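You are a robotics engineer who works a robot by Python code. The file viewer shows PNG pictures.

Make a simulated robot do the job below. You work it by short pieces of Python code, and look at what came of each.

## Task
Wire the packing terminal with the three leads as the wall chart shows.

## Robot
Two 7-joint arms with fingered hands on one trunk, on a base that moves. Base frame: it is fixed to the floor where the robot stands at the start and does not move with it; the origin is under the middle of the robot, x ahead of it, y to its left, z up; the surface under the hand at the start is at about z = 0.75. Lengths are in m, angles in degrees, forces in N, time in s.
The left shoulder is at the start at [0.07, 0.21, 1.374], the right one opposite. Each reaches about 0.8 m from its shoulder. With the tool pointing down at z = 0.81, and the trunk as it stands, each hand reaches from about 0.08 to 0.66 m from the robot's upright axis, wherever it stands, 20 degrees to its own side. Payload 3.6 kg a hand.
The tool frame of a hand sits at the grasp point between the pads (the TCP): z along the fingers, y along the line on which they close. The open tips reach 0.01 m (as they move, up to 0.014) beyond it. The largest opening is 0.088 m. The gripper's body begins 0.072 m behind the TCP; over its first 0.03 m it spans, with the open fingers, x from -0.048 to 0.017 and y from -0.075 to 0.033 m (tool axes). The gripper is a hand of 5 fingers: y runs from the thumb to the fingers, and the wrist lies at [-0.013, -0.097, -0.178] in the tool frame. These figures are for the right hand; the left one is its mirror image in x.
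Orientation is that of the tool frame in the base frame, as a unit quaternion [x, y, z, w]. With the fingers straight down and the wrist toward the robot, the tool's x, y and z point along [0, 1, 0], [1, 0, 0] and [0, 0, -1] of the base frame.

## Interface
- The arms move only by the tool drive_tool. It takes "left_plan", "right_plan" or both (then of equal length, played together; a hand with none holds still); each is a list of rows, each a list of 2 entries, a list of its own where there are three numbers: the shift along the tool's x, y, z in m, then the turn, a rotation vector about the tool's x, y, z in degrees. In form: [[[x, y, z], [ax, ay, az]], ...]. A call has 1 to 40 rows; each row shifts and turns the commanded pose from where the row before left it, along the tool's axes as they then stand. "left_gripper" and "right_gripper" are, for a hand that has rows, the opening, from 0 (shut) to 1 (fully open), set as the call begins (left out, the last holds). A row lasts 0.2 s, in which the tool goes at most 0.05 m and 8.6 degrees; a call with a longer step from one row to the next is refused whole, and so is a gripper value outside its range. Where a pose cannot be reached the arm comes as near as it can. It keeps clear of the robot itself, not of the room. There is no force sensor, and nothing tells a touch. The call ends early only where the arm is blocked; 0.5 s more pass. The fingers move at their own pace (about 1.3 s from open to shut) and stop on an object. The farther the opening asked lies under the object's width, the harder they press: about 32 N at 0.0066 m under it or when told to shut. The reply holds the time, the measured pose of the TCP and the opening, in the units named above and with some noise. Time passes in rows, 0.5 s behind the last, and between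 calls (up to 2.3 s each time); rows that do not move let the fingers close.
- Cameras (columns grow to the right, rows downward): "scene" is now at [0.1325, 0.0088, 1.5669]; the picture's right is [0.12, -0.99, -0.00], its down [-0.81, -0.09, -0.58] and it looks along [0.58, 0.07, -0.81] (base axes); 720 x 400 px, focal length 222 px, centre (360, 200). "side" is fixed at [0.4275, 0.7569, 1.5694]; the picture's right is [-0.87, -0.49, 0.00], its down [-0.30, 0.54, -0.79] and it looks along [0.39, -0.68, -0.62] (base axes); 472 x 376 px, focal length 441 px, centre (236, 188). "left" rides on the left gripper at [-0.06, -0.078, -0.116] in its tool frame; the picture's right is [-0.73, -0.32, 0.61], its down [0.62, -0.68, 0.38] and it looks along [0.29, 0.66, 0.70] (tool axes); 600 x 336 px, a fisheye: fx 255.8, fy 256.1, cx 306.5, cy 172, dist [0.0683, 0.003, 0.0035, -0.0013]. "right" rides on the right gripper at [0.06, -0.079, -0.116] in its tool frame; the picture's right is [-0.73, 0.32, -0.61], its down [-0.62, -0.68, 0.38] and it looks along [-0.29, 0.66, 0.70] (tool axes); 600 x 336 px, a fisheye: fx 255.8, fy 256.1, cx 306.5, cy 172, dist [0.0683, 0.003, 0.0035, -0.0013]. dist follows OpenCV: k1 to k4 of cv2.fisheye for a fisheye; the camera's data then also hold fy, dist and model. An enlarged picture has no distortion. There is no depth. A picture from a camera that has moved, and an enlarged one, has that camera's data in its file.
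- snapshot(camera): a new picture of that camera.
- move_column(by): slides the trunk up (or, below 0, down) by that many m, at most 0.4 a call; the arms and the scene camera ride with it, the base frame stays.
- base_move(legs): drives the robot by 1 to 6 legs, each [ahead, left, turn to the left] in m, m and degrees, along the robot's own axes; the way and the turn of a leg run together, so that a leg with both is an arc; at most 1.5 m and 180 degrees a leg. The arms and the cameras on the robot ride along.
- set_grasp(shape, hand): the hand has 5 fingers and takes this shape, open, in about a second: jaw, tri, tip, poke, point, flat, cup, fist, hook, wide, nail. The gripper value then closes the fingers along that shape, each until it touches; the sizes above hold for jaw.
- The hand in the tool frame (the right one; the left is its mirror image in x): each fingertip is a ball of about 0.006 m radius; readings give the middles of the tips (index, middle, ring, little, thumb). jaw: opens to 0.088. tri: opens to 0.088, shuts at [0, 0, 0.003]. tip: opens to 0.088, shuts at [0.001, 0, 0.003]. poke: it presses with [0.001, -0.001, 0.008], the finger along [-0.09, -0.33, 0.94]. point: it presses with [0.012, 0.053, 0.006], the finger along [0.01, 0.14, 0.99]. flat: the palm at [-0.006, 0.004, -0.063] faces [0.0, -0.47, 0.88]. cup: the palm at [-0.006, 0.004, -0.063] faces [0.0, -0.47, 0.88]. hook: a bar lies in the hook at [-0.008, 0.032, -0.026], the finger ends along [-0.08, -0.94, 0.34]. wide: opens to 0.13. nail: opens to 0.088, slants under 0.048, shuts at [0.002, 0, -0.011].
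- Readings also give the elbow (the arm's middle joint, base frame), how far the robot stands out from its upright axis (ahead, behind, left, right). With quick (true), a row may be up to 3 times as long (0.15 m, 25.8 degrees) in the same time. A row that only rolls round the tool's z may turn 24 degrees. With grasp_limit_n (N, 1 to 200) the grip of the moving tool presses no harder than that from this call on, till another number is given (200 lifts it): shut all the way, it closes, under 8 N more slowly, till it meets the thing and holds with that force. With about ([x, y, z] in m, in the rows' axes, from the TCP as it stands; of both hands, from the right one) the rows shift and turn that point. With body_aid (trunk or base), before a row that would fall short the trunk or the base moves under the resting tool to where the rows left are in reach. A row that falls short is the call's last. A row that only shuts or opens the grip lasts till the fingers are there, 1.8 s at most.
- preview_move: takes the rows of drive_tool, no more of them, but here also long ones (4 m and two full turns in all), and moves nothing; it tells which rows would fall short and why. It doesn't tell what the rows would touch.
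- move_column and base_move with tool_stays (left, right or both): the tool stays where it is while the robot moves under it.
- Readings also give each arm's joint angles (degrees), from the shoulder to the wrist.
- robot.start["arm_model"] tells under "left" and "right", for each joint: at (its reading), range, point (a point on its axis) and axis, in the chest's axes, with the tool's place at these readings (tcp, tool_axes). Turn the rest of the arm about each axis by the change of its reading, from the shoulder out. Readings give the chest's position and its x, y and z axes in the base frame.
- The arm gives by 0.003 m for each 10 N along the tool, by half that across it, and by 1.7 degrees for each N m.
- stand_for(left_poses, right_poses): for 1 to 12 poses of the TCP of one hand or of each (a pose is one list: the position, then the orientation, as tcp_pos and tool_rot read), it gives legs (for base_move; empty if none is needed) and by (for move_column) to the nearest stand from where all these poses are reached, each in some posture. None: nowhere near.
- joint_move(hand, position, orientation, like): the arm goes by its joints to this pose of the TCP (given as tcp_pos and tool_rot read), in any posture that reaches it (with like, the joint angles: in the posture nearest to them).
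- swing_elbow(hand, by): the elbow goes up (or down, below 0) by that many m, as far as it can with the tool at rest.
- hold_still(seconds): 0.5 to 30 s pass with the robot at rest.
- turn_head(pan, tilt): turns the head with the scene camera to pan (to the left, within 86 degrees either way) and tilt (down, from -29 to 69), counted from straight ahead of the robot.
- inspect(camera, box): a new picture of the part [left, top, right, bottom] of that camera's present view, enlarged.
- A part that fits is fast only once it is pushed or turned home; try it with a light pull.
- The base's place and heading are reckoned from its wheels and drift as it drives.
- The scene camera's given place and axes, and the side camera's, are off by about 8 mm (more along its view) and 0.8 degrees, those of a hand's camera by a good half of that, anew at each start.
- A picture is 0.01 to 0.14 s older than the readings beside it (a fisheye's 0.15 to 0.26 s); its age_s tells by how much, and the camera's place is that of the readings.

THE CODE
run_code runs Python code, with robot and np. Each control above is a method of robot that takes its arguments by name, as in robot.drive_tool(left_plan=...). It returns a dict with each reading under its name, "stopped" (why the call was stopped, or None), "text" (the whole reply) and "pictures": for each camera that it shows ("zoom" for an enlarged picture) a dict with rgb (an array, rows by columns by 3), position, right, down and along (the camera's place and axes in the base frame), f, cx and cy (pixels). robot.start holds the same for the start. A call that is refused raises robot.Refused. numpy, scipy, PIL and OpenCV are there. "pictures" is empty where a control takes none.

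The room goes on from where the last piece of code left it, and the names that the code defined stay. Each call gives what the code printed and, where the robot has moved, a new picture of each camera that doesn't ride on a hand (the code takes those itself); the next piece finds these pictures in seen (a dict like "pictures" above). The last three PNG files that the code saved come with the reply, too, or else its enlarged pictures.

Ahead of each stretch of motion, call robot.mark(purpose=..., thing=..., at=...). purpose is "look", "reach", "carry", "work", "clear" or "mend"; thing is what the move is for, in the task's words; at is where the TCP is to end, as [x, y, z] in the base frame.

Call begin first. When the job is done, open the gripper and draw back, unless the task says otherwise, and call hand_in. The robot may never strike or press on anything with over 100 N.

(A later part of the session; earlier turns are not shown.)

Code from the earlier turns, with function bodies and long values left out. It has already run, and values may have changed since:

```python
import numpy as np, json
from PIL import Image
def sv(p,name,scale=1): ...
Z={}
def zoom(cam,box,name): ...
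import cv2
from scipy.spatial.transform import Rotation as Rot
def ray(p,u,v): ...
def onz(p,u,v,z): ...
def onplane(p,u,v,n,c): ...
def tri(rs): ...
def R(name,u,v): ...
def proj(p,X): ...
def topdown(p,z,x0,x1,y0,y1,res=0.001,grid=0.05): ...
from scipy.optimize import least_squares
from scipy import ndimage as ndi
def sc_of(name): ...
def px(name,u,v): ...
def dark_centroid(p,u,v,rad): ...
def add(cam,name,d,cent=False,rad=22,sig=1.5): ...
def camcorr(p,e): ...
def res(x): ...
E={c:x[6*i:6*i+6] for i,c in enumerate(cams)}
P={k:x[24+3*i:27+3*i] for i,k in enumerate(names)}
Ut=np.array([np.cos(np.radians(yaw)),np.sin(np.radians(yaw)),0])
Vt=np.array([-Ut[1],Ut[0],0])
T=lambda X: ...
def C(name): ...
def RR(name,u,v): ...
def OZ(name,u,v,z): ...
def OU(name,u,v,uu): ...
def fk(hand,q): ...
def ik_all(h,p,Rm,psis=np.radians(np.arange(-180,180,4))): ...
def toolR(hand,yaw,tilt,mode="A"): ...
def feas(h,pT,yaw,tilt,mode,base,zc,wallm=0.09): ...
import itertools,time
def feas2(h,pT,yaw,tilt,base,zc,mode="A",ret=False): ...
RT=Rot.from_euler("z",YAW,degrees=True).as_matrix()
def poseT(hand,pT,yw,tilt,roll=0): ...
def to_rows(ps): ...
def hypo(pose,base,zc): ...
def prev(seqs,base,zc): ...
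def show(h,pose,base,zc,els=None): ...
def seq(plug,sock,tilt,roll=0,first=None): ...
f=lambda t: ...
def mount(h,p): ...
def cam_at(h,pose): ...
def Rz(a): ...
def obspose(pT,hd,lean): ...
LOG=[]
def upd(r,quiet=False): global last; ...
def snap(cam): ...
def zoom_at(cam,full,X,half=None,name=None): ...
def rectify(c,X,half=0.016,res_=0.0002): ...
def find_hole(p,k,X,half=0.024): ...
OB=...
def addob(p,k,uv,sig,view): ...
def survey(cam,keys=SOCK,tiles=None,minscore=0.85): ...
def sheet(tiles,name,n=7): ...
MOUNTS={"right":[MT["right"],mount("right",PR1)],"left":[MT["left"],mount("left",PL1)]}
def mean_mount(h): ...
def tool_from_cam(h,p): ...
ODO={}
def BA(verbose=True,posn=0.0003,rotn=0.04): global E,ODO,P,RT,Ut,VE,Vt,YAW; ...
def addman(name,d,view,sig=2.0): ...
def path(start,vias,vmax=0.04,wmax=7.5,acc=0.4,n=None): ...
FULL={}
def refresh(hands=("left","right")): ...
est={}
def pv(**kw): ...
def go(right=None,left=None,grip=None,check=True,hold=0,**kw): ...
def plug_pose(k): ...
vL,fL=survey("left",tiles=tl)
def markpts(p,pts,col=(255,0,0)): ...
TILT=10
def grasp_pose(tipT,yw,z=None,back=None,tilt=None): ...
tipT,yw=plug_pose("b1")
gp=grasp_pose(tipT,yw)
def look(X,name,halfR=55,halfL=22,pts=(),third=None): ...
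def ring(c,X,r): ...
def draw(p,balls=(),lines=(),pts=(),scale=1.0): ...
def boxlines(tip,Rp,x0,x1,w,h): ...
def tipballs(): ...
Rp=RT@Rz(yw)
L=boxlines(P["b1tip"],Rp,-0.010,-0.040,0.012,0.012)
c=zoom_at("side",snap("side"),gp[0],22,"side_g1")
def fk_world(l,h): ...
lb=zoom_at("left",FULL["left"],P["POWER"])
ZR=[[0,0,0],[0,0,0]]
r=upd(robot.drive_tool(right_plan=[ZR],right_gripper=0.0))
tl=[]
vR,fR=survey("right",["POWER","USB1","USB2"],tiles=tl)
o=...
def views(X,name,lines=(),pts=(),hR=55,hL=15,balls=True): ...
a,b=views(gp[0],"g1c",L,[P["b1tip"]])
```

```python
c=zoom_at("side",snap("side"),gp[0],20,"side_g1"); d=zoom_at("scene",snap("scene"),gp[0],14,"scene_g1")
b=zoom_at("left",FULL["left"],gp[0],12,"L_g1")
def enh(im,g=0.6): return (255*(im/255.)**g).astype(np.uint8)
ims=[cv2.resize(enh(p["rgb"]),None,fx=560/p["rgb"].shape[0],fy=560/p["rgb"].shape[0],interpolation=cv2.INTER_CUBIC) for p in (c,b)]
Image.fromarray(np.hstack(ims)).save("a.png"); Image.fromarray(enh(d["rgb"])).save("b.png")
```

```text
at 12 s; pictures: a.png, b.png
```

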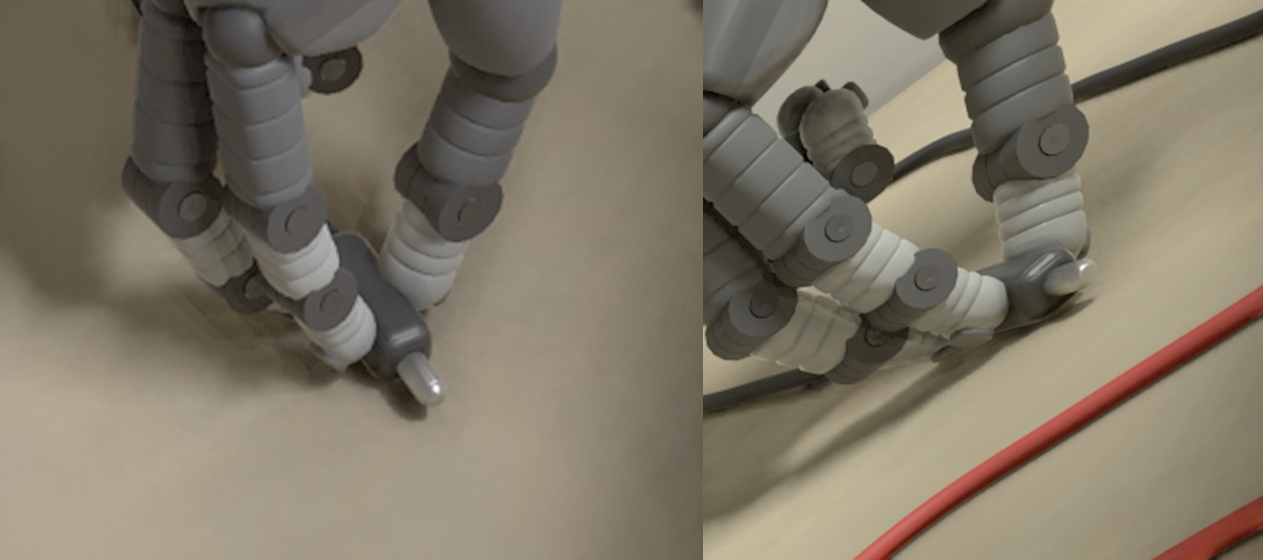

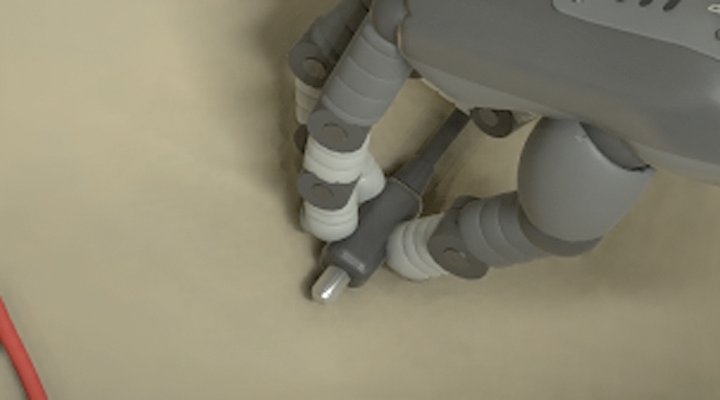

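```python
def rel(pose,d): return pose[0]+RT@np.array(d,float),pose[1]
vP=T(P["POWER"])[1]; g0=T(est["right"][0])
for roll in (0,10):
    vias=[rel(est["right"],(0,0,0.035)),poseT("right",(0.685,-0.06,0.835),75,TILT,roll/2),poseT("right",(0.725,vP-0.01,0.81),12,TILT,roll),poseT("right",(0.750,vP,0.7965),0,TILT,roll)]
    pl=path(est["right"],vias+[poseT("right",(0.797,vP,0.7965),0,TILT,roll)]); print(roll,len(pl),pv(right_plan=to_rows(pl)))
    print(feas2("right",(0.795,vP,0.7965),0,TILT,(0.274,0.27,-12),1.314,ret=True))
```

```text
0 22 right hand would fall short: row 18, 19 (row 18: the arm would meet the robot's body; short by 0.005 m and 3.0 degrees; another posture of the arm reaches the last pose; with body_aid the robot looks for a place from which the rows are in reach)
(-98, None)
10 22 every row is in reach
(-98, None)
at 12 s; pictures: scene, side
```

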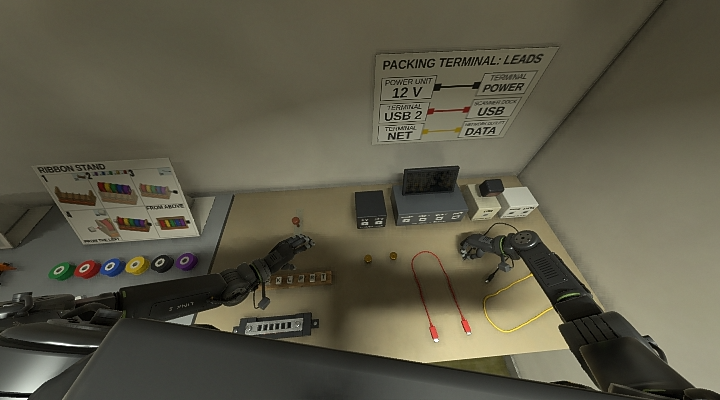

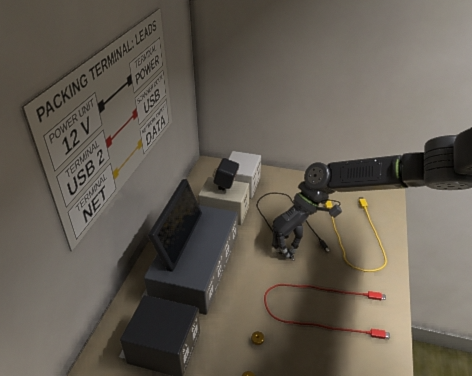

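```python
from scipy.spatial import ConvexHull
def sphere_pts(n=150):
    i=np.arange(n)+0.5; ph=np.arccos(1-2*i/n); th=np.pi*(1+5**.5)*i
    return np.vstack([np.column_stack([np.cos(th)*np.sin(ph),np.sin(th)*np.sin(ph),np.cos(ph)]),np.eye(3),-np.eye(3)])
SP=sphere_pts()
def rbox(x0,x1,w,h,r):
    out=[]
    for sx,sy,sz in itertools.product((1,-1),repeat=3):
        c=np.array([(x0-r) if sx>0 else (x1+r),sy*(w/2-r),sz*(h/2-r)]); m=(SP*[sx,sy,sz]>=-1e-9).all(1); out.append(c+r*SP[m])
    return np.vstack(out)
def rev(prof,n=32):
    an=np.linspace(0,2*np.pi,n,endpoint=False); return np.vstack([np.column_stack([np.full(n,x),r*np.cos(an),r*np.sin(an)]) for x,r in prof])
def cham(L,w,h,c,cl):
    return np.array([[x,sy*(w/2-k),sz*(h/2-k)] for x,k in ((0,c),(-cl,0),(-L,0)) for sy in (1,-1) for sz in (1,-1)])
DIM={"b":dict(nl=10.,nw=5.5,nh=5.5,bl=30.,bw=11.,bh=11.,r=3.3),"r":dict(nl=10.,nw=12.,nh=4.6,bl=30.,bw=16.,bh=11.,r=1.5),"y":dict(nl=10.,nw=11.7,nh=8.,bl=30.,bw=15.,bh=13.,r=1.5)}
def parts(kind,D=None):
    D=D or DIM[kind]
    nose=rev([(0,D["nw"]/2-1.4),(-1.6,D["nw"]/2),(-D["nl"],D["nw"]/2)]) if kind=="b" else cham(D["nl"],D["nw"],D["nh"],1.0,1.5)
    xb=-D["nl"]-D["bl"]
    return [nose/1000,rbox(-D["nl"],xb,D["bw"],D["bh"],D["r"])/1000,rev([(xb,3.3),(xb-9.5,2.2)])/1000]
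def hulls(c,pose,prt):
    H=[]
    for V in prt:
        uv=proj(c,pose[0]+V@pose[1].T); H.append(uv[ConvexHull(uv).vertices])
    return H
def sdist(Hh,pts):
    a=Hh; b=np.roll(Hh,-1,0); d=b-a; l=np.linalg.norm(d,axis=1); k=l>1e-6; n=np.column_stack([d[:,1],-d[:,0]])[k]/l[k,None]
    return ((pts[:,None,:]-a[None,k])*n[None]).sum(-1).max(1)
def fingers_occ():
    pt,Rt=est["right"]; ft=np.array(last["right_fingertips"]); caps=[]
    for i,dv,r in ((0,(0,0.017,-0.014),0.0075),(1,(0,0.017,-0.014),0.0075),(4,(0,-0.022,-0.05),0.0095)):
        for s in np.linspace(0,1,8): caps.append((pt+Rt@(ft[i]+s*np.array(dv)),r))
    return caps
def edge_pts(p,pose,prt,rng_mm,occ,use=(0,1)):
    c=camcorr(p,E[p["cam"]]); H=hulls(c,pose,prt); img=cv2.GaussianBlur(np.sqrt(p["rgb"].astype(np.float32)),(0,0),1.0)
    dc=(pose[0]-c["position"])@c["along"]; ppm=p["f"]/dc/1000; R_=max(3,rng_mm*ppm); out=[]
    oc=[np.array(ring(c,X,r)) for X,r in occ]; oc=[o[ConvexHull(o).vertices] for o in oc]
    for j in use:
        a=H[j]; b=np.roll(a,-1,0); l=np.linalg.norm(b-a,axis=1); cs=np.r_[0,np.cumsum(l)]
        ss=np.arange(0,cs[-1],(0.6 if j==0 else 1.0)*ppm); ii=np.searchsorted(cs,ss,side="right")-1
        q=a[ii]+(b-a)[ii]*((ss-cs[ii])/l[ii])[:,None]; n=np.column_stack([(b-a)[ii,1],-(b-a)[ii,0]])/l[ii,None]
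        ok=np.ones(len(q),bool)
        for m in range(len(H)):
            if m!=j: ok&=sdist(H[m],q)>0.6*ppm
        for o in oc: ok&=sdist(o,q)>0
        ok&=(q>R_+2).all(1)&(q[:,0]<img.shape[1]-R_-2)&(q[:,1]<img.shape[0]-R_-2)
        q,n=q[ok],n[ok]
        if not len(q): continue
        t=np.arange(-R_,R_+.01,0.25); S=(q[:,None]+t[None,:,None]*n[:,None]).astype(np.float32)
        pr=cv2.remap(img,S[...,0],S[...,1],cv2.INTER_CUBIC); g=np.linalg.norm(ndi.gaussian_filter1d(pr,2,axis=1,order=1),axis=-1)*4
        gw=g*np.exp(-0.5*(t/R_/1.0)**2); k=gw.argmax(1); good=(g[np.arange(len(k)),k]>0.25)&(k>1)&(k<len(t)-2)
        out.append((j,(q+t[k][:,None]*n)[good]))
    return c,ppm,out
def fitplug(kind,pics,pose,occ=None,rngs=(1.5,1.0,0.6,0.4),sig=(.004,.004,.004,3,6,6),use=(0,1),dims=(),D=None,show=True,scale=1.2,name="a.png",verbose=True):
    """pose=(tip, R) with x along the nose; sig: prior on tip (plug axes) and roll,pitch,yaw"""
    occ=fingers_occ() if occ is None else occ; D=dict(D or DIM[kind]); p0=pose
    sg=np.array(list(sig[:3])+list(np.radians(sig[3:]))); x=np.r_[np.zeros(6),[D[k]/1000 for k in dims]]; d0=x[6:].copy()
    mk=lambda x:(p0[0]+p0[1]@x[:3],p0[1]@Rot.from_rotvec(x[3:6]).as_matrix())
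    base_prt=parts(kind,D)
    mp=lambda x:parts(kind,{**D,**{k:x[6+i]*1000 for i,k in enumerate(dims)}}) if dims else base_prt
    for rg in rngs:
        Ep=[edge_pts(p,mk(x),mp(x),rg,occ,use) for p in pics]
        def fun(x):
            prt=mp(x); r=[x[:6]/sg,(x[6:]-d0)/0.002]
            for c,ppm,out in Ep:
                H=hulls(c,mk(x),prt[:2])
                for j,q in out:
                    if len(q): r.append(sdist(H[j],q)/max(0.15*ppm,1.0))
            return np.concatenate(r)
        so=least_squares(fun,x,x_scale=0.001,loss="cauchy",f_scale=1.5,diff_step=None,max_nfev=25); x=so.x
    ps=mk(x)
    if show:
        ims=[]
        for p,(c,ppm,out) in zip(pics,Ep):
            H=hulls(c,ps,mp(x)); al=np.vstack(H[:2]); ce=(al.min(0)+al.max(0))/2; half=max((al.max(0)-al.min(0)).max()*0.7,20); k=300/half
            M=np.array([[k,0,300-k*ce[0]],[0,k,300-k*ce[1]]]); im=cv2.warpAffine(enh(p["rgb"],0.7),M,(600,600),flags=cv2.INTER_CUBIC)
            W=lambda q:np.round(((q-ce)*k+300)*16).astype(np.int32)
            for h in H: cv2.polylines(im,[W(h)],True,(0,255,255),1,cv2.LINE_AA,4)
            for j,q in out:
                for w in W(q)//16: cv2.circle(im,(int(w[0]),int(w[1])),1,(255,0,255),-1)
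            ims.append(im)
        Image.fromarray(np.hstack(ims)).save(name)
    if verbose:
        print("tip",T(ps[0]),"yaw,pitch,roll",ypr(ps[1]),"med|r|",np.median(np.abs(so.fun[6:])).round(2),{k:round(x[6+i]*1000,2) for i,k in enumerate(dims)})
    return ps
def ypr(Rp):
    e=Rot.from_matrix(RT.T@Rp).as_euler("ZYX",degrees=True); return np.array([e[0],-e[1],e[2]])
ps=fitplug("b",[Z["R_b1b"],Z["R_b1"]],(P["b1tip"],RT@Rz(yw)),occ=[],dims=("nl","nw","bl","bw","bh","r"),sig=(.002,.002,.0005,0.5,0.5,3),rngs=(1.0,0.7,0.5,0.4),name="b.png")
pcs=[Z["R_g1c"],Z["L_g1"]]
X,_=tri([ray(camcorr(Z["R_g1c"],E["right"]),88/1.2,268/1.2),ray(camcorr(Z["L_g1c"],E["left"]),(1213-720)/1.2,348/1.2)]); print(T(X),_)
ps=fitplug("b",pcs,(X,RT@Rz(yw+4)))
```

```text
tip [ 0.6597 -0.1115  0.7562] yaw,pitch,roll [124.7103  -0.5858  -0.124 ] med|r| 0.2 {'nl': np.float64(8.04), 'nw': np.float64(5.32), 'bl': np.float64(30.91), 'bw': np.float64(11.85), 'bh': np.float64(12.32), 'r': np.float64(4.17)}
[ 0.6551 -0.115   0.7571] [np.float64(0.000417726337118587), np.float64(0.00041772633711862267)]
tip [ 0.656  -0.1156  0.7568] yaw,pitch,roll [125.197    1.7668   0.5431] med|r| 0.58 {}
at 12 s; pictures: b.png, a.png
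```

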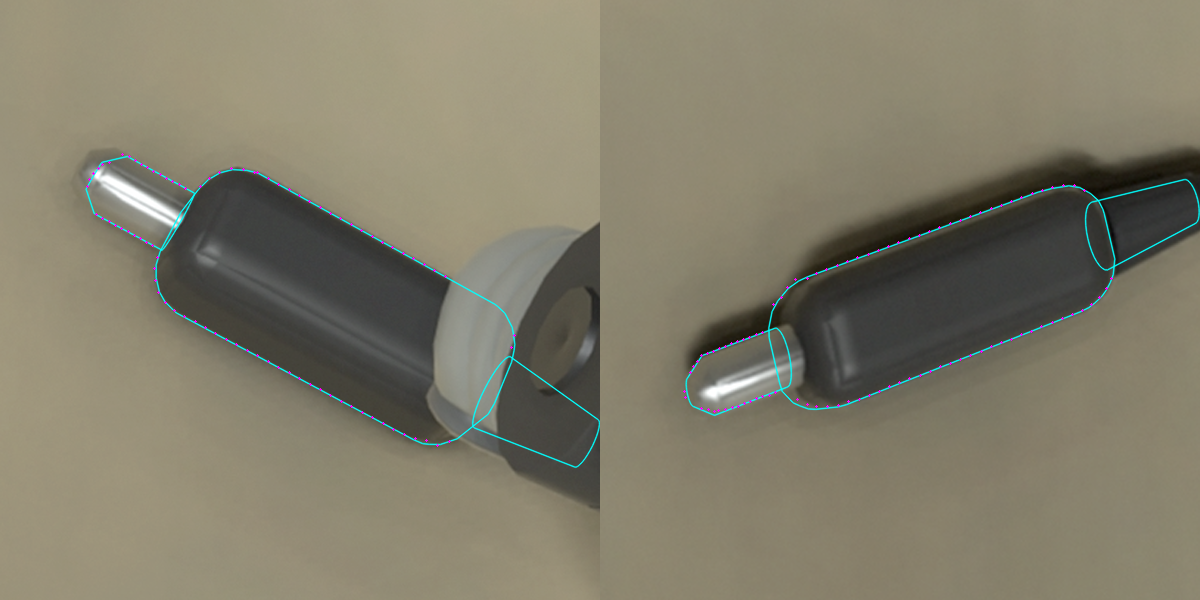

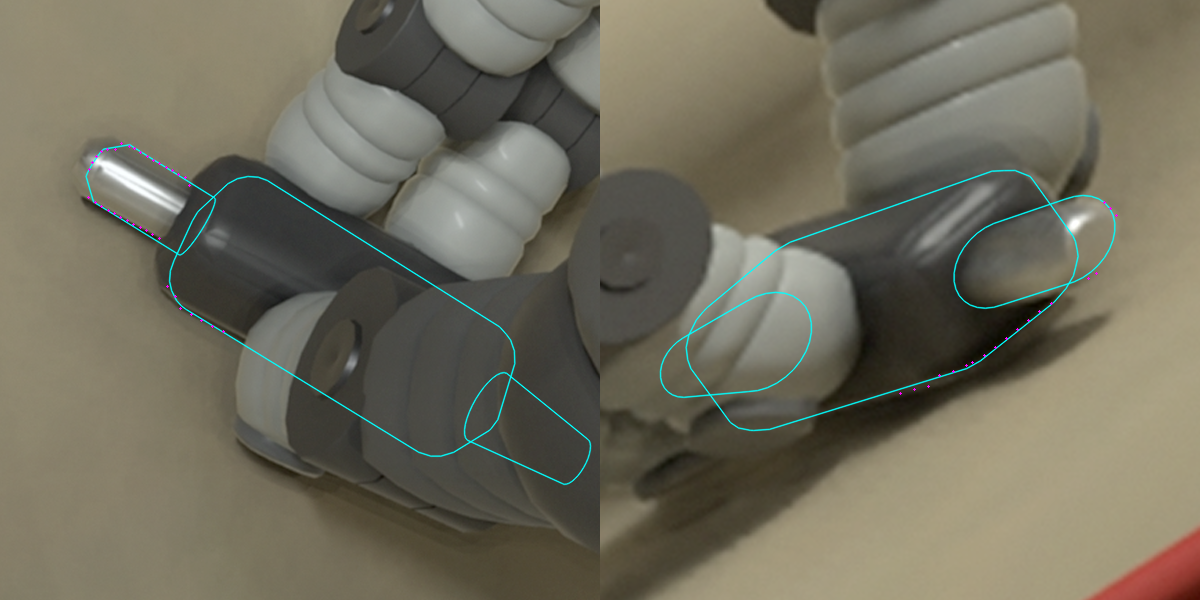

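```python
DIM["b"]=dict(nl=9.5,nw=5.4,nh=5.4,bl=30.5,bw=12.,bh=12.,r=4.2)
_edge_pts=edge_pts
def fingers_occ():
    pt,Rt=est["right"]; ft=np.array(last["right_fingertips"]); caps=[]
    for i,dv,r0,r1 in ((0,(0,0.017,-0.014),0.006,0.007),(1,(0,0.017,-0.014),0.006,0.007),(4,(0,-0.022,-0.05),0.0075,0.009)):
        for s in np.linspace(0,1,10): caps.append((pt+Rt@(ft[i]+s*np.array(dv)),r0+(r1-r0)*s))
    return caps
def edge_pts(p,pose,prt,rng_mm,occ,use=(0,1)):
    o=np.array(p["position"]); a=pose[0]; n=pose[1][:,0]; keep=[]
    for X,r in occ:
        d=(X-o)/np.linalg.norm(X-o)
        # depth of the plug's axis where this sight line passes it
        A=np.column_stack([d,-n]); s,t=np.linalg.lstsq(A,a-o,rcond=None)[0]; t=np.clip(t,-0.04,0)
        if np.linalg.norm(X-o)<np.linalg.norm(a+t*n-o)+0.002: keep.append((X,r))
    return _edge_pts(p,pose,prt,rng_mm,keep,use)
ps=fitplug("b",pcs,(X,RT@Rz(yw+2)),rngs=(2,1.5,1.0,0.6,0.4))
def inhand(ps):
    pt,Rt=est["right"]; return Rt.T@(ps[0]-pt),Rt.T@ps[1]
IH=inhand(ps); print(IH[0]*1000,IH[1][:,0])
```

```text
tip [ 0.6559 -0.1156  0.7566] yaw,pitch,roll [127.3894  -0.9763   7.4236] med|r| 0.47 {}
[23.4822 -3.7454 10.2295] [ 0.9795 -0.05    0.1953]
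at 12 s; pictures: a.png
```

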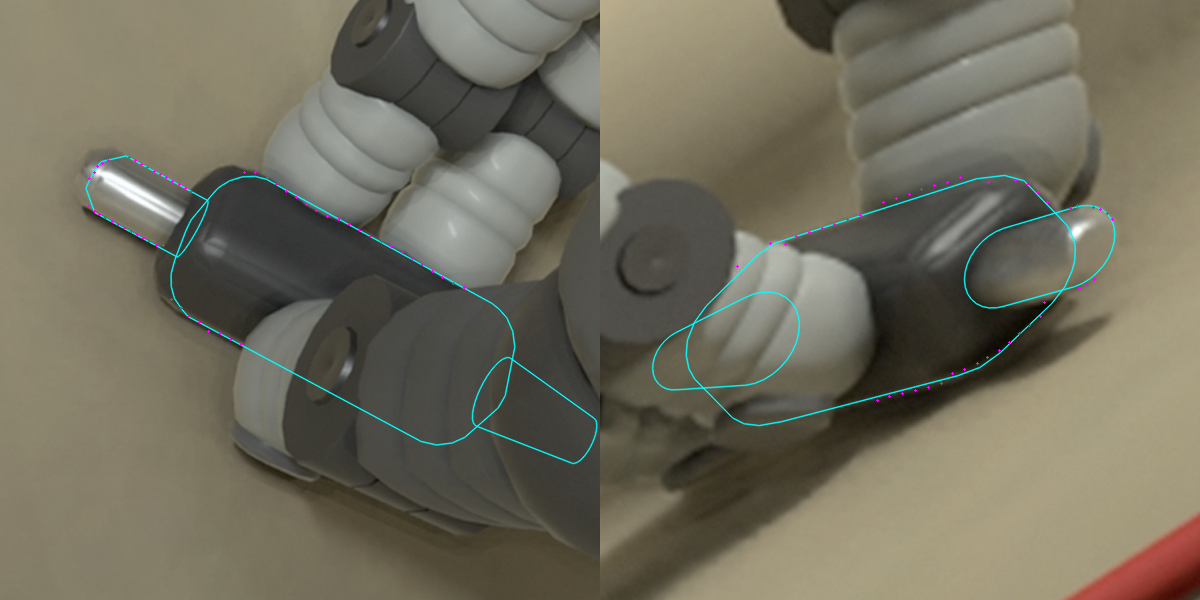

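```python
IH=(IH[0]+0.0013*IH[1][:,0],IH[1])
def hand_for(k,gap,roll=0,dv=0,dz=0,ih=None,yw=0,pitch=0):
    """hand pose that puts the held plug's tip gap m in front of socket k, on its axis"""
    ih=ih or IH; Rp=RT@Rot.from_euler("ZYX",[yw,-pitch,roll],degrees=True).as_matrix(); tip=P[k]-gap*Ut+dv*Vt+np.array([0,0,dz])
    Rt=Rp@ih[1].T; return tip-Rt@ih[0],Rt
ROLL=20   # about 7 of it is the plug's roll in the grip
end=hand_for("POWER",0.030,ROLL); print(T(end[0]))
vias=[rel(est["right"],(0,0,0.035)),poseT("right",(0.685,-0.06,0.835),75,TILT,6),poseT("right",(0.732,vP-0.012,0.808),12,TILT,12),end]
print(pv(right_plan=to_rows(path(est["right"],vias+[hand_for("POWER",-0.011,ROLL)]))))
robot.mark(purpose="carry",thing="black lead's first plug to the terminal's POWER socket",at=end[0].tolist())
r=go(right=vias,vmax=0.03,hold=1)
if r:
    print(r["right_fingertips"])
    def held(): return est["right"][0]+est["right"][1]@IH[0],est["right"][1]@IH[1]
    a,b=views(held()[0],"s1",pts=[held()[0],P["POWER"]],hR=60,hL=25,balls=False)
```

```text
[0.7551 0.0526 0.7967]
every row is in reach
t 17.5 stopped None | R [0.7543 0.0521 0.7976] w 0.002 [47.6, 16.8, -85.4, 67.0, 30.8, -81.1, 147.6] | L [0.6808 0.4191 0.8506] chest [0.2042, 0.3304, 1.315]
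right rows 21 err mm (table axes) [-0.9636  0.2361  0.4253] deg [-0.2216 -0.0845  0.1665]
[[0.0079, 0.0057, 0.0036], [-0.0074, 0.0075, 0.0028], [-0.0207, -0.0041, -0.0547], [-0.031, -0.0047, -0.0588], [-0.0003, -0.0106, 0.0024]]
at 18 s; pictures: scene, side, a.png
```

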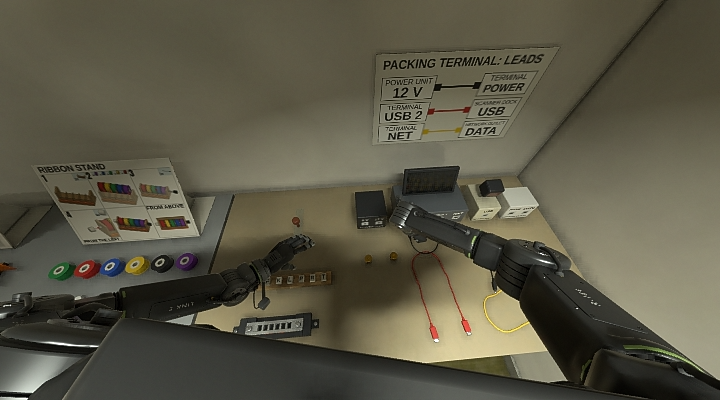

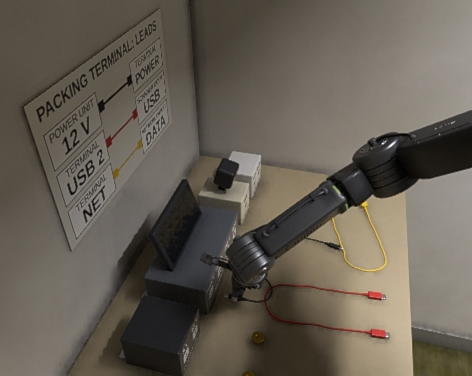

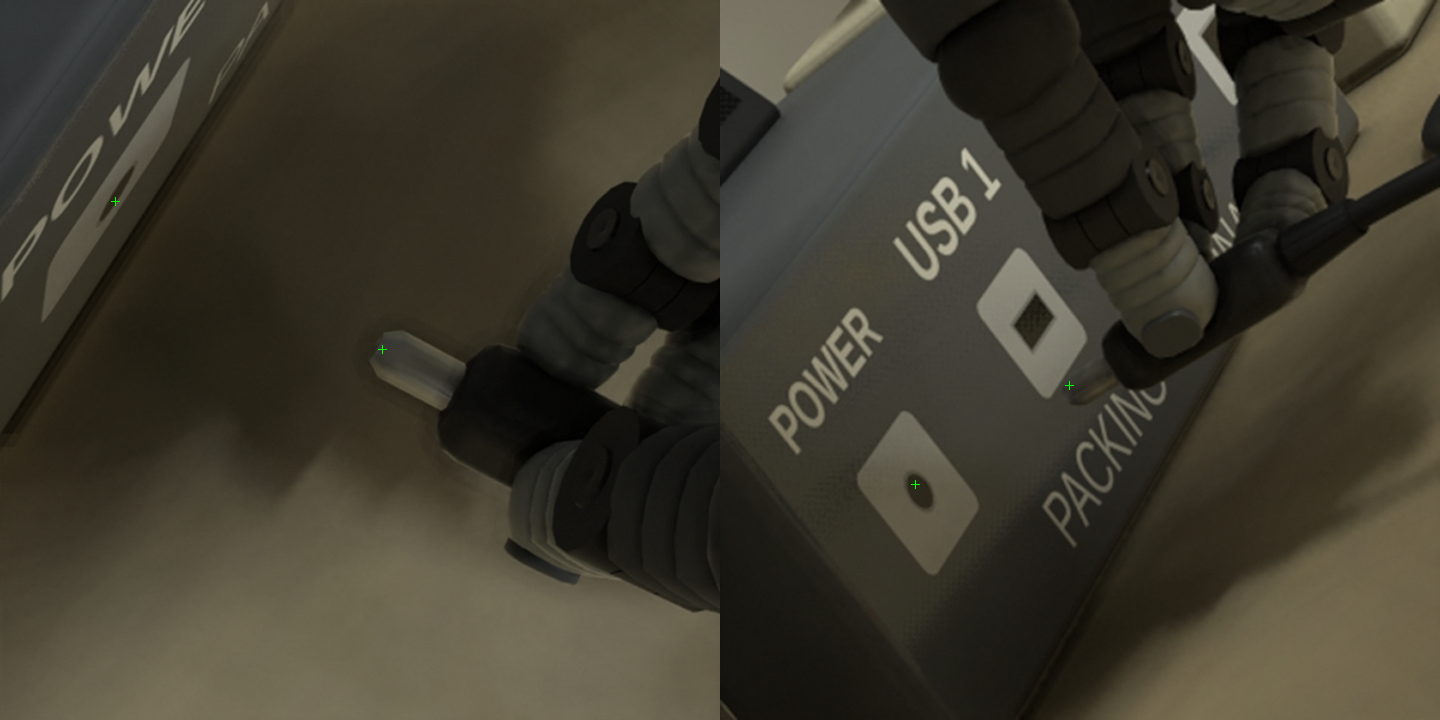

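```python
def registered(cam,k,X,half,name,manual=None,tiles=None):
    """zoom on X, with the picture shifted so that socket k lies where the model has it"""
    p=zoom_at(cam,FULL[cam],X,half,name); c=camcorr(p,E[cam]); pred=proj(c,P[k])[0]
    if manual is None:
        uv,s,im,ar=find_hole(p,k,P[k],0.018)
        if tiles is not None: tiles.append(cv2.resize(im,(200,200)))
    else: uv,s,ar=np.array(manual),1,1
    q=dict(p)
    if uv is not None and s>0.7:
        d=uv-pred; q["cx"]+=d[0]; q["cy"]+=d[1]; print(cam,"socket score %.2f area %.2f"%(s,ar),"shift mm",d/(p["f"]/((P[k]-c["position"])@c["along"]))*1000)
    else: print(cam,"socket not found",s)
    return q
def report(ps,k):
    d=T(ps[0]-P[k])*1000; print(f"tip vs {k}: gap {-d[0]:.1f} mm, left {d[1]:.2f}, up {d[2]:.2f}; yaw,pitch,roll",ypr(ps[1]).round(1))
mid=(held()[0]+P["POWER"])/2-0.008*Ut; tl=[]
qa=registered("right","POWER",mid,62,"R_s1",tiles=tl); qb=registered("left","POWER",mid,22,"L_s1",tiles=tl); sheet(tl,"holes.png",2)
h=held(); ps=fitplug("b",[qa,qb],(h[0]+np.array([0,0,-0.001]),h[1]),rngs=(2,1.5,1.0,0.6,0.4)); report(ps,"POWER")
```

```text
right socket score 0.78 area 0.80 shift mm [ 0.1186 -0.8611]
left socket score 0.92 area 0.88 shift mm [0.7018 1.1965]
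tip [0.7813 0.0575 0.7926] yaw,pitch,roll [ 0.5821 -0.725  14.4333] med|r| 0.51 {}
tip vs POWER: gap 30.3 mm, left 1.29, up 0.73; yaw,pitch,roll [ 0.6 -0.7 14.4]
at 18 s; pictures: holes.png, a.png
```

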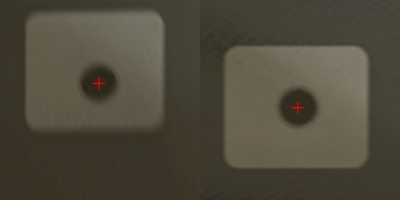

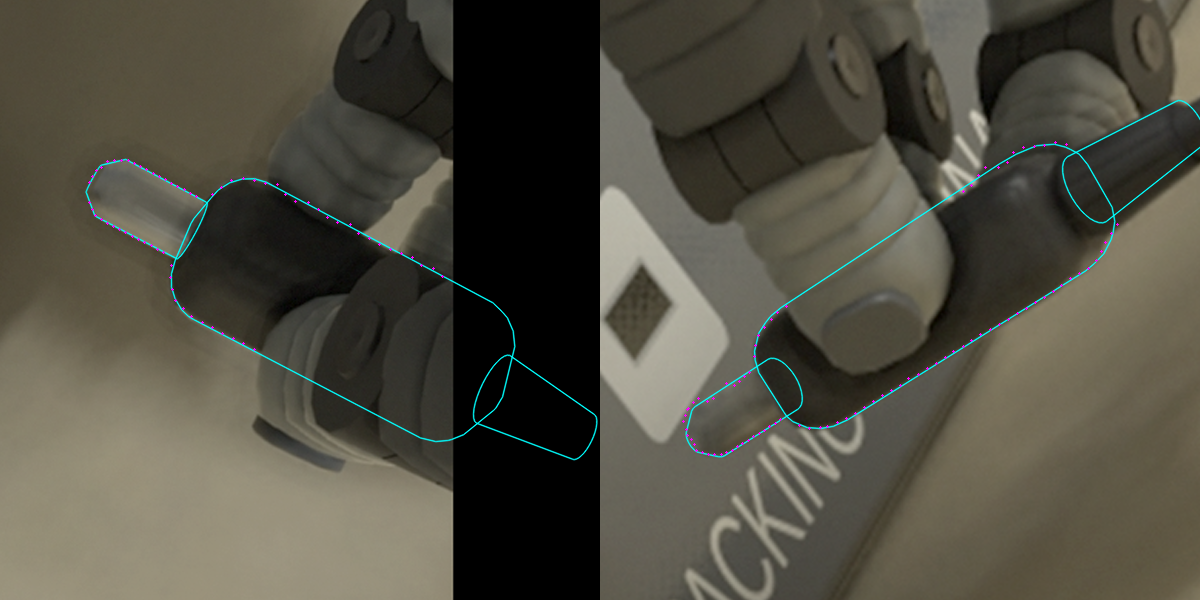

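```python
IH=inhand(ps); print(IH[0]*1000,IH[1][:,0]); ROLL=16
end=hand_for("POWER",0.003,ROLL)
robot.mark(purpose="carry",thing="black lead's first plug to the terminal's POWER socket",at=end[0].tolist())
r=go(right=[end],vmax=0.014,hold=1)
def measure(kind,k,hR=50,hL=20,regR=True,**kw):
    h=held(); mid=h[0]-0.012*h[1][:,0]; tl=[]
    if regR: qa=registered("right",k,mid,hR,"R_m",tiles=tl)
    else: qa=zoom_at("right",FULL["right"],mid,hR,"R_m")
    qb=registered("left",k,mid,hL,"L_m",tiles=tl)
    ps=fitplug(kind,[qa,qb],h,rngs=kw.pop("rngs",(1.5,1.0,0.6,0.4)),**kw); report(ps,k)
    Image.fromarray(np.hstack([enh(draw(q,pts=[P[k]],scale=1.1),0.7) for q in (qa,qb)])).save("b.png")
    return ps,qa,qb
if r:
    print(r["right_fingertips"]); ps,qa,qb=measure("b","POWER",regR=False)
```

```text
[25.3712 -4.8756 10.5234] [ 0.9763 -0.0542  0.2094]
t 18.8 stopped None | R [0.7831 0.0499 0.7952] w 0.002 [48.8, 13.5, -83.5, 58.8, 31.8, -76.7, 144.0] | L [0.6807 0.419  0.8506] chest [0.2043, 0.3304, 1.315]
right rows 4 err mm (table axes) [ 1.1136 -2.192  -0.5188] deg [-0.013  -0.2446 -0.0157]
[[0.0079, 0.0057, 0.0036], [-0.0079, 0.0068, 0.0032], [-0.0207, -0.0041, -0.0547], [-0.031, -0.0047, -0.0588], [-0.0003, -0.0106, 0.0024]]
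left socket score 0.82 area 0.93 shift mm [0.9667 0.8228]
tip [0.81   0.0534 0.7924] yaw,pitch,roll [ 0.4453  0.7625 15.1017] med|r| 0.57 {}
tip vs POWER: gap 1.6 mm, left -2.85, up 0.53; yaw,pitch,roll [ 0.4  0.8 15.1]
at 19 s; pictures: scene, side, a.png, b.png
```

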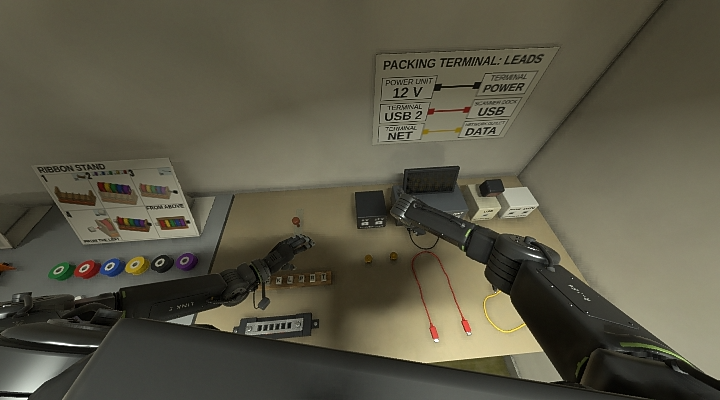

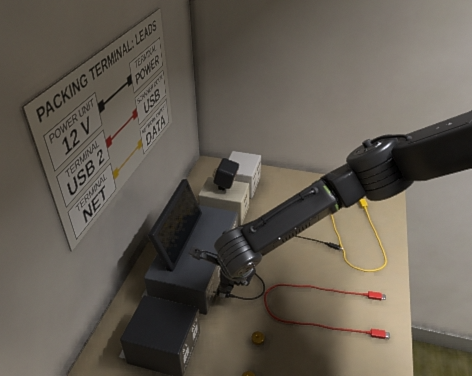

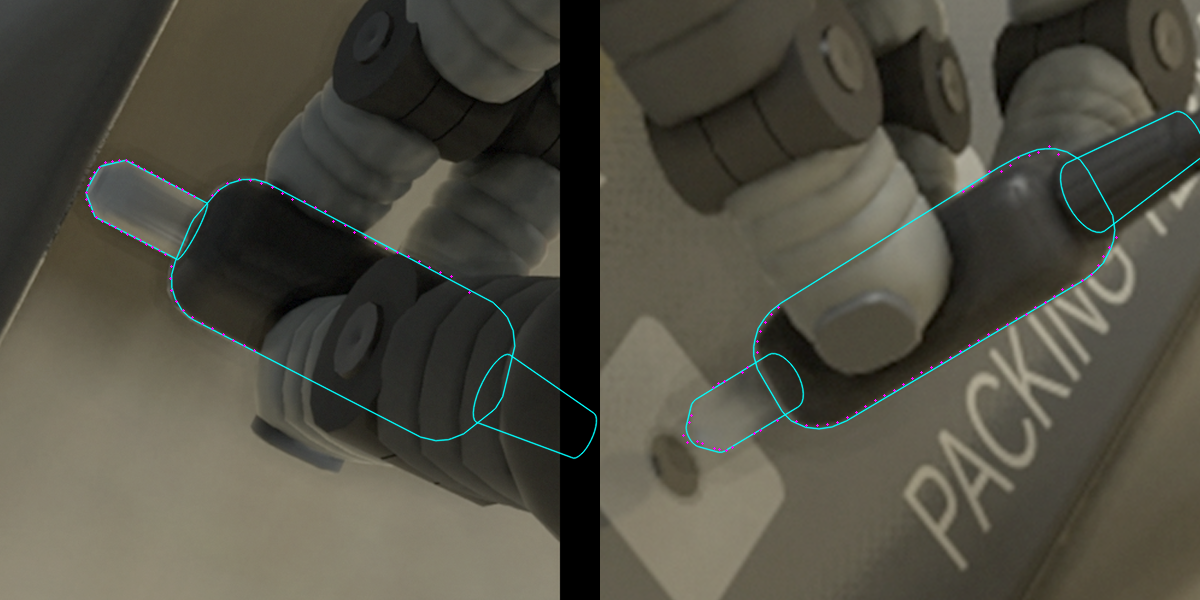

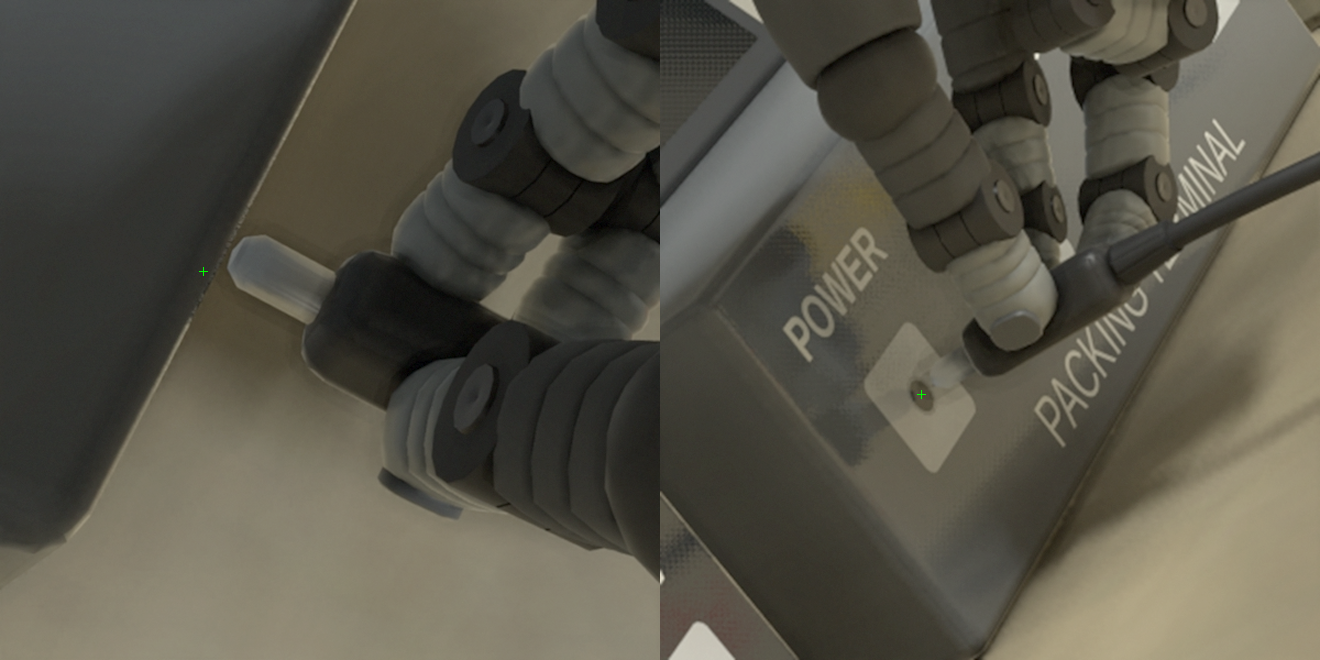

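```python
def side_pic():
    p=snap("side"); o=ODO[0]   # side camera's pose in the present base frame
    Ri=Rz(np.degrees(o[2])).T; q=dict(p)
    return q,Ri,np.array([o[0],o[1],0])
def to_now(p):
    o=ODO[0]; Ri=Rz(np.degrees(o[2])).T; q=dict(p)
    q["position"]=Ri@(np.array(p["position"])-np.array([o[0],o[1],0]))
    for k in ("right","down","along"): q[k]=Ri@np.array(p[k])
    return q
_zoom_at=zoom_at
def zoom_at(cam,full,X,half=None,name=None):
    p=_zoom_at(cam,full,X,half,None)
    if p is not None and cam=="side": p=to_now(p)
    if name and p is not None: Z[name]=p
    return p
FULL["side"]=to_now(snap("side")); tl=[]
qs=registered("side","POWER",P["POWER"]-0.012*Ut,16,"side_m",tiles=tl)
Image.fromarray(enh(draw(qs,pts=[P["POWER"],held()[0]],scale=2),0.7)).save("b.png")
qa2=dict(qa); k_=qa["f"]/0.15/1000; qa2["cx"]+=0.12*k_; qa2["cy"]-=0.86*k_
ps=fitplug("b",[qa2,qb],held()); report(ps,"POWER")
```

```text
side socket not found 0.68244034
tip [0.8097 0.0543 0.7927] yaw,pitch,roll [ 0.3972  0.7888 15.1227] med|r| 0.55 {}
tip vs POWER: gap 1.9 mm, left -1.93, up 0.78; yaw,pitch,roll [ 0.4  0.8 15.1]
at 19 s; pictures: b.png, a.png
```

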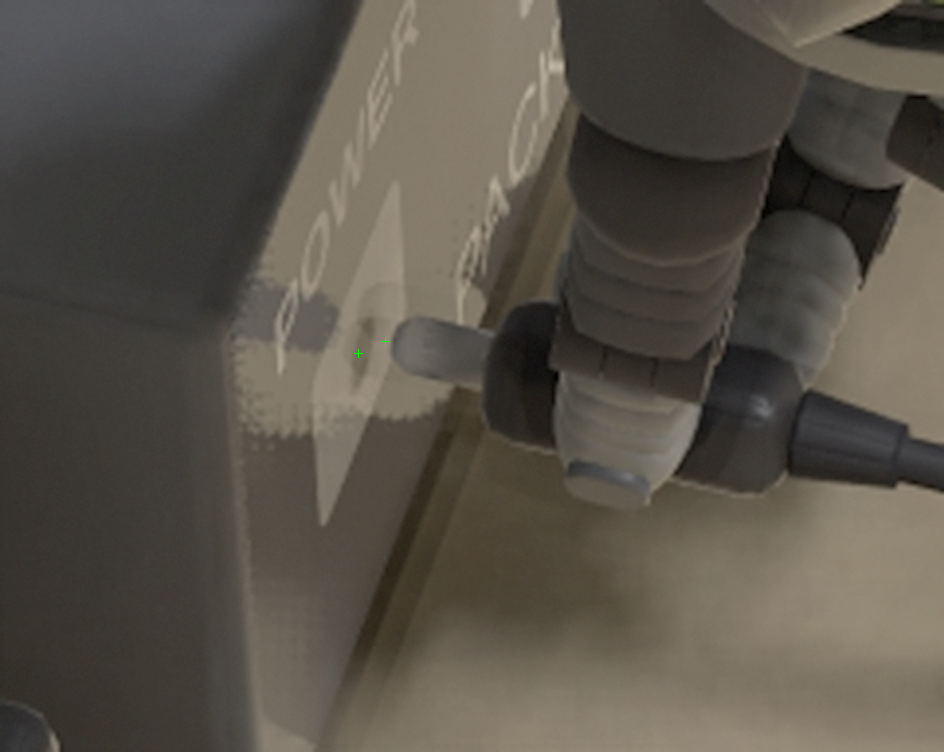

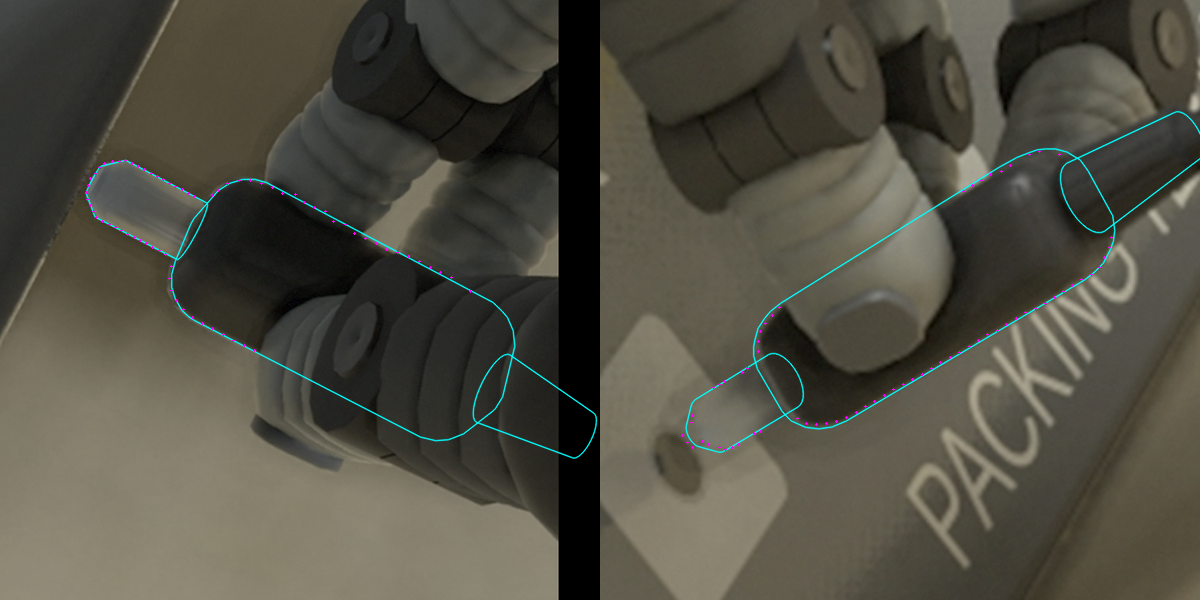

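```python
def nudge(steps,hold=1,grip=None,**kw):
    """steps: list of (du,dv,dz) in mm, table axes, one row each"""
    Rt=est["right"][1]; p0=est["right"][0].copy()
    rows=[[(Rt.T@RT@np.array(s[:3],float)/1000).tolist(),(Rt.T@RT@np.array(s[3:] if len(s)>3 else (0,0,0),float)).tolist()] for s in steps]+[ZR]*hold
    if grip is not None: kw["right_gripper"]=grip
    r=upd(robot.drive_tool(right_plan=rows,**kw)); refresh(); FULL["side"]=to_now(snap("side"))
    print("asked",np.sum([s[:3] for s in steps],0),"moved",T(est["right"][0]-p0)*1000,r["right_fingertips"][:2],r["right_fingertips"][4]); return r
IH=inhand(ps)
robot.mark(purpose="work",thing="black lead's first plug into the terminal's POWER socket",at=hand_for("POWER",-0.0095,15)[0].tolist())
r=nudge([(0,1.8,-0.6),(1.5,0,0),(2,0,0),(2.5,0,0)])
def triple(k,name="a.png",hL=16,hS=14,hR=45,pts=None):
    X=P[k]-0.014*Ut; ims=[]
    for cam,h in (("right",hR),("left",hL),("side",hS)):
        p=zoom_at(cam,FULL[cam],X,h,cam+"_t")
        if p is None: continue
        ims.append(enh(draw(p,pts=pts or [],scale=520/p["rgb"].shape[0]),0.7))
    Image.fromarray(np.hstack(ims)).save(name)
triple("POWER")
```

```text
t 19.9 stopped None | R [0.7875 0.0514 0.7945] w 0.002 [49.0, 12.1, -83.2, 56.1, 31.8, -76.0, 143.1] | L [0.6803 0.4191 0.8508] chest [0.2038, 0.3298, 1.3147]
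asked [ 6.   1.8 -0.6] moved [ 5.2107  1.9373 -1.1263] [[0.0079, 0.0057, 0.0036], [-0.0076, 0.0084, 0.0019]] [-0.0003, -0.0106, 0.0024]
at 20 s; pictures: scene, side, a.png
```

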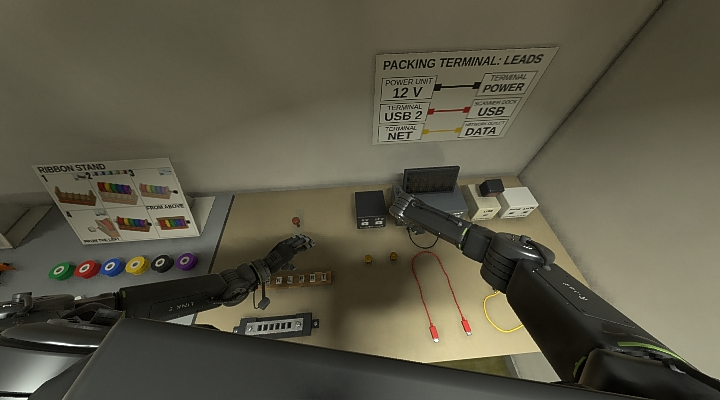

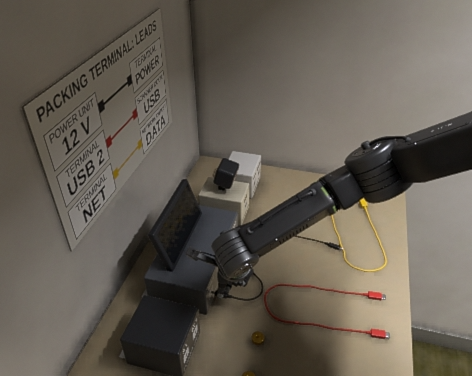

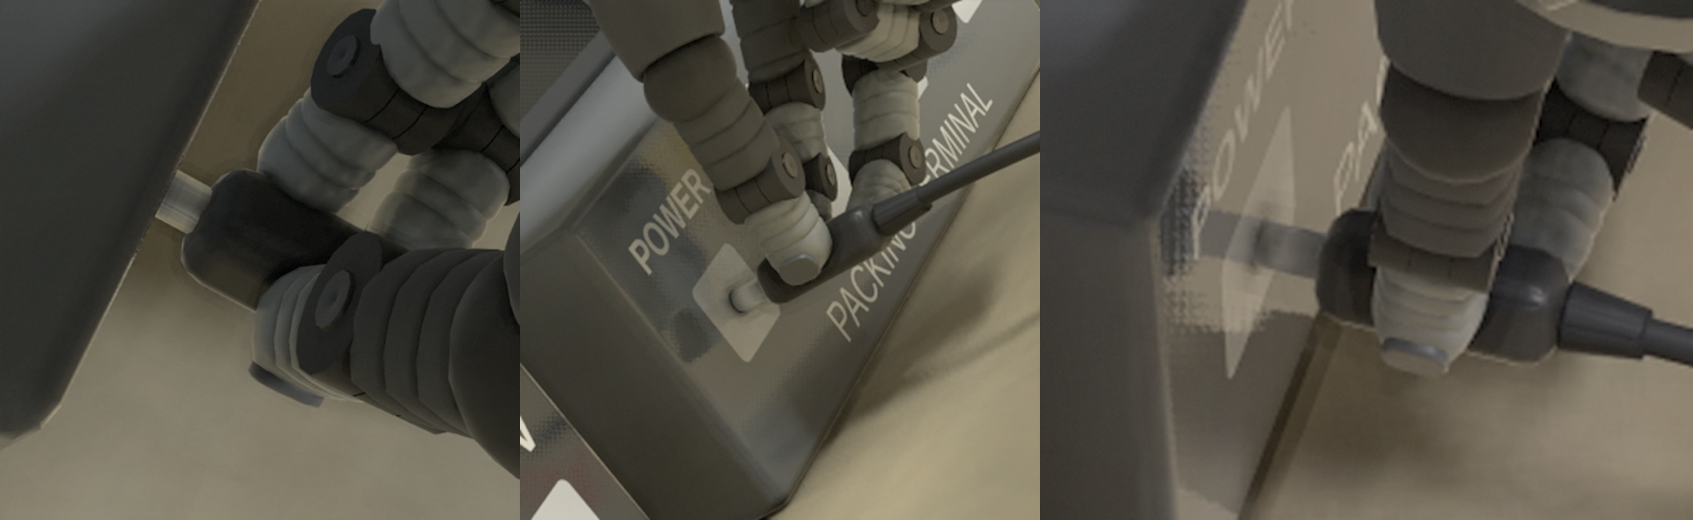

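```python
r=nudge([(2,0,0.2),(2.5,0,0.1),(2.5,0,0),(2,0,0)])
triple("POWER")
print(T(held()[0]-P["POWER"])*1000)
```

```text
t 21.0 stopped None | R [0.7933 0.0501 0.7948] w 0.0021 [49.4, 10.4, -82.8, 52.4, 32.3, -74.9, 141.4] | L [0.679  0.4188 0.8511] chest [0.2016, 0.3287, 1.3152]
asked [9.  0.  0.3] moved [ 4.4378 -3.2873  1.0902] [[0.0082, 0.0044, 0.0045], [-0.0076, 0.0084, 0.0019]] [-0.0023, -0.0113, 0.0027]
[ 7.7981 -3.3787  0.6477]
at 21 s; pictures: scene, side, a.png
```

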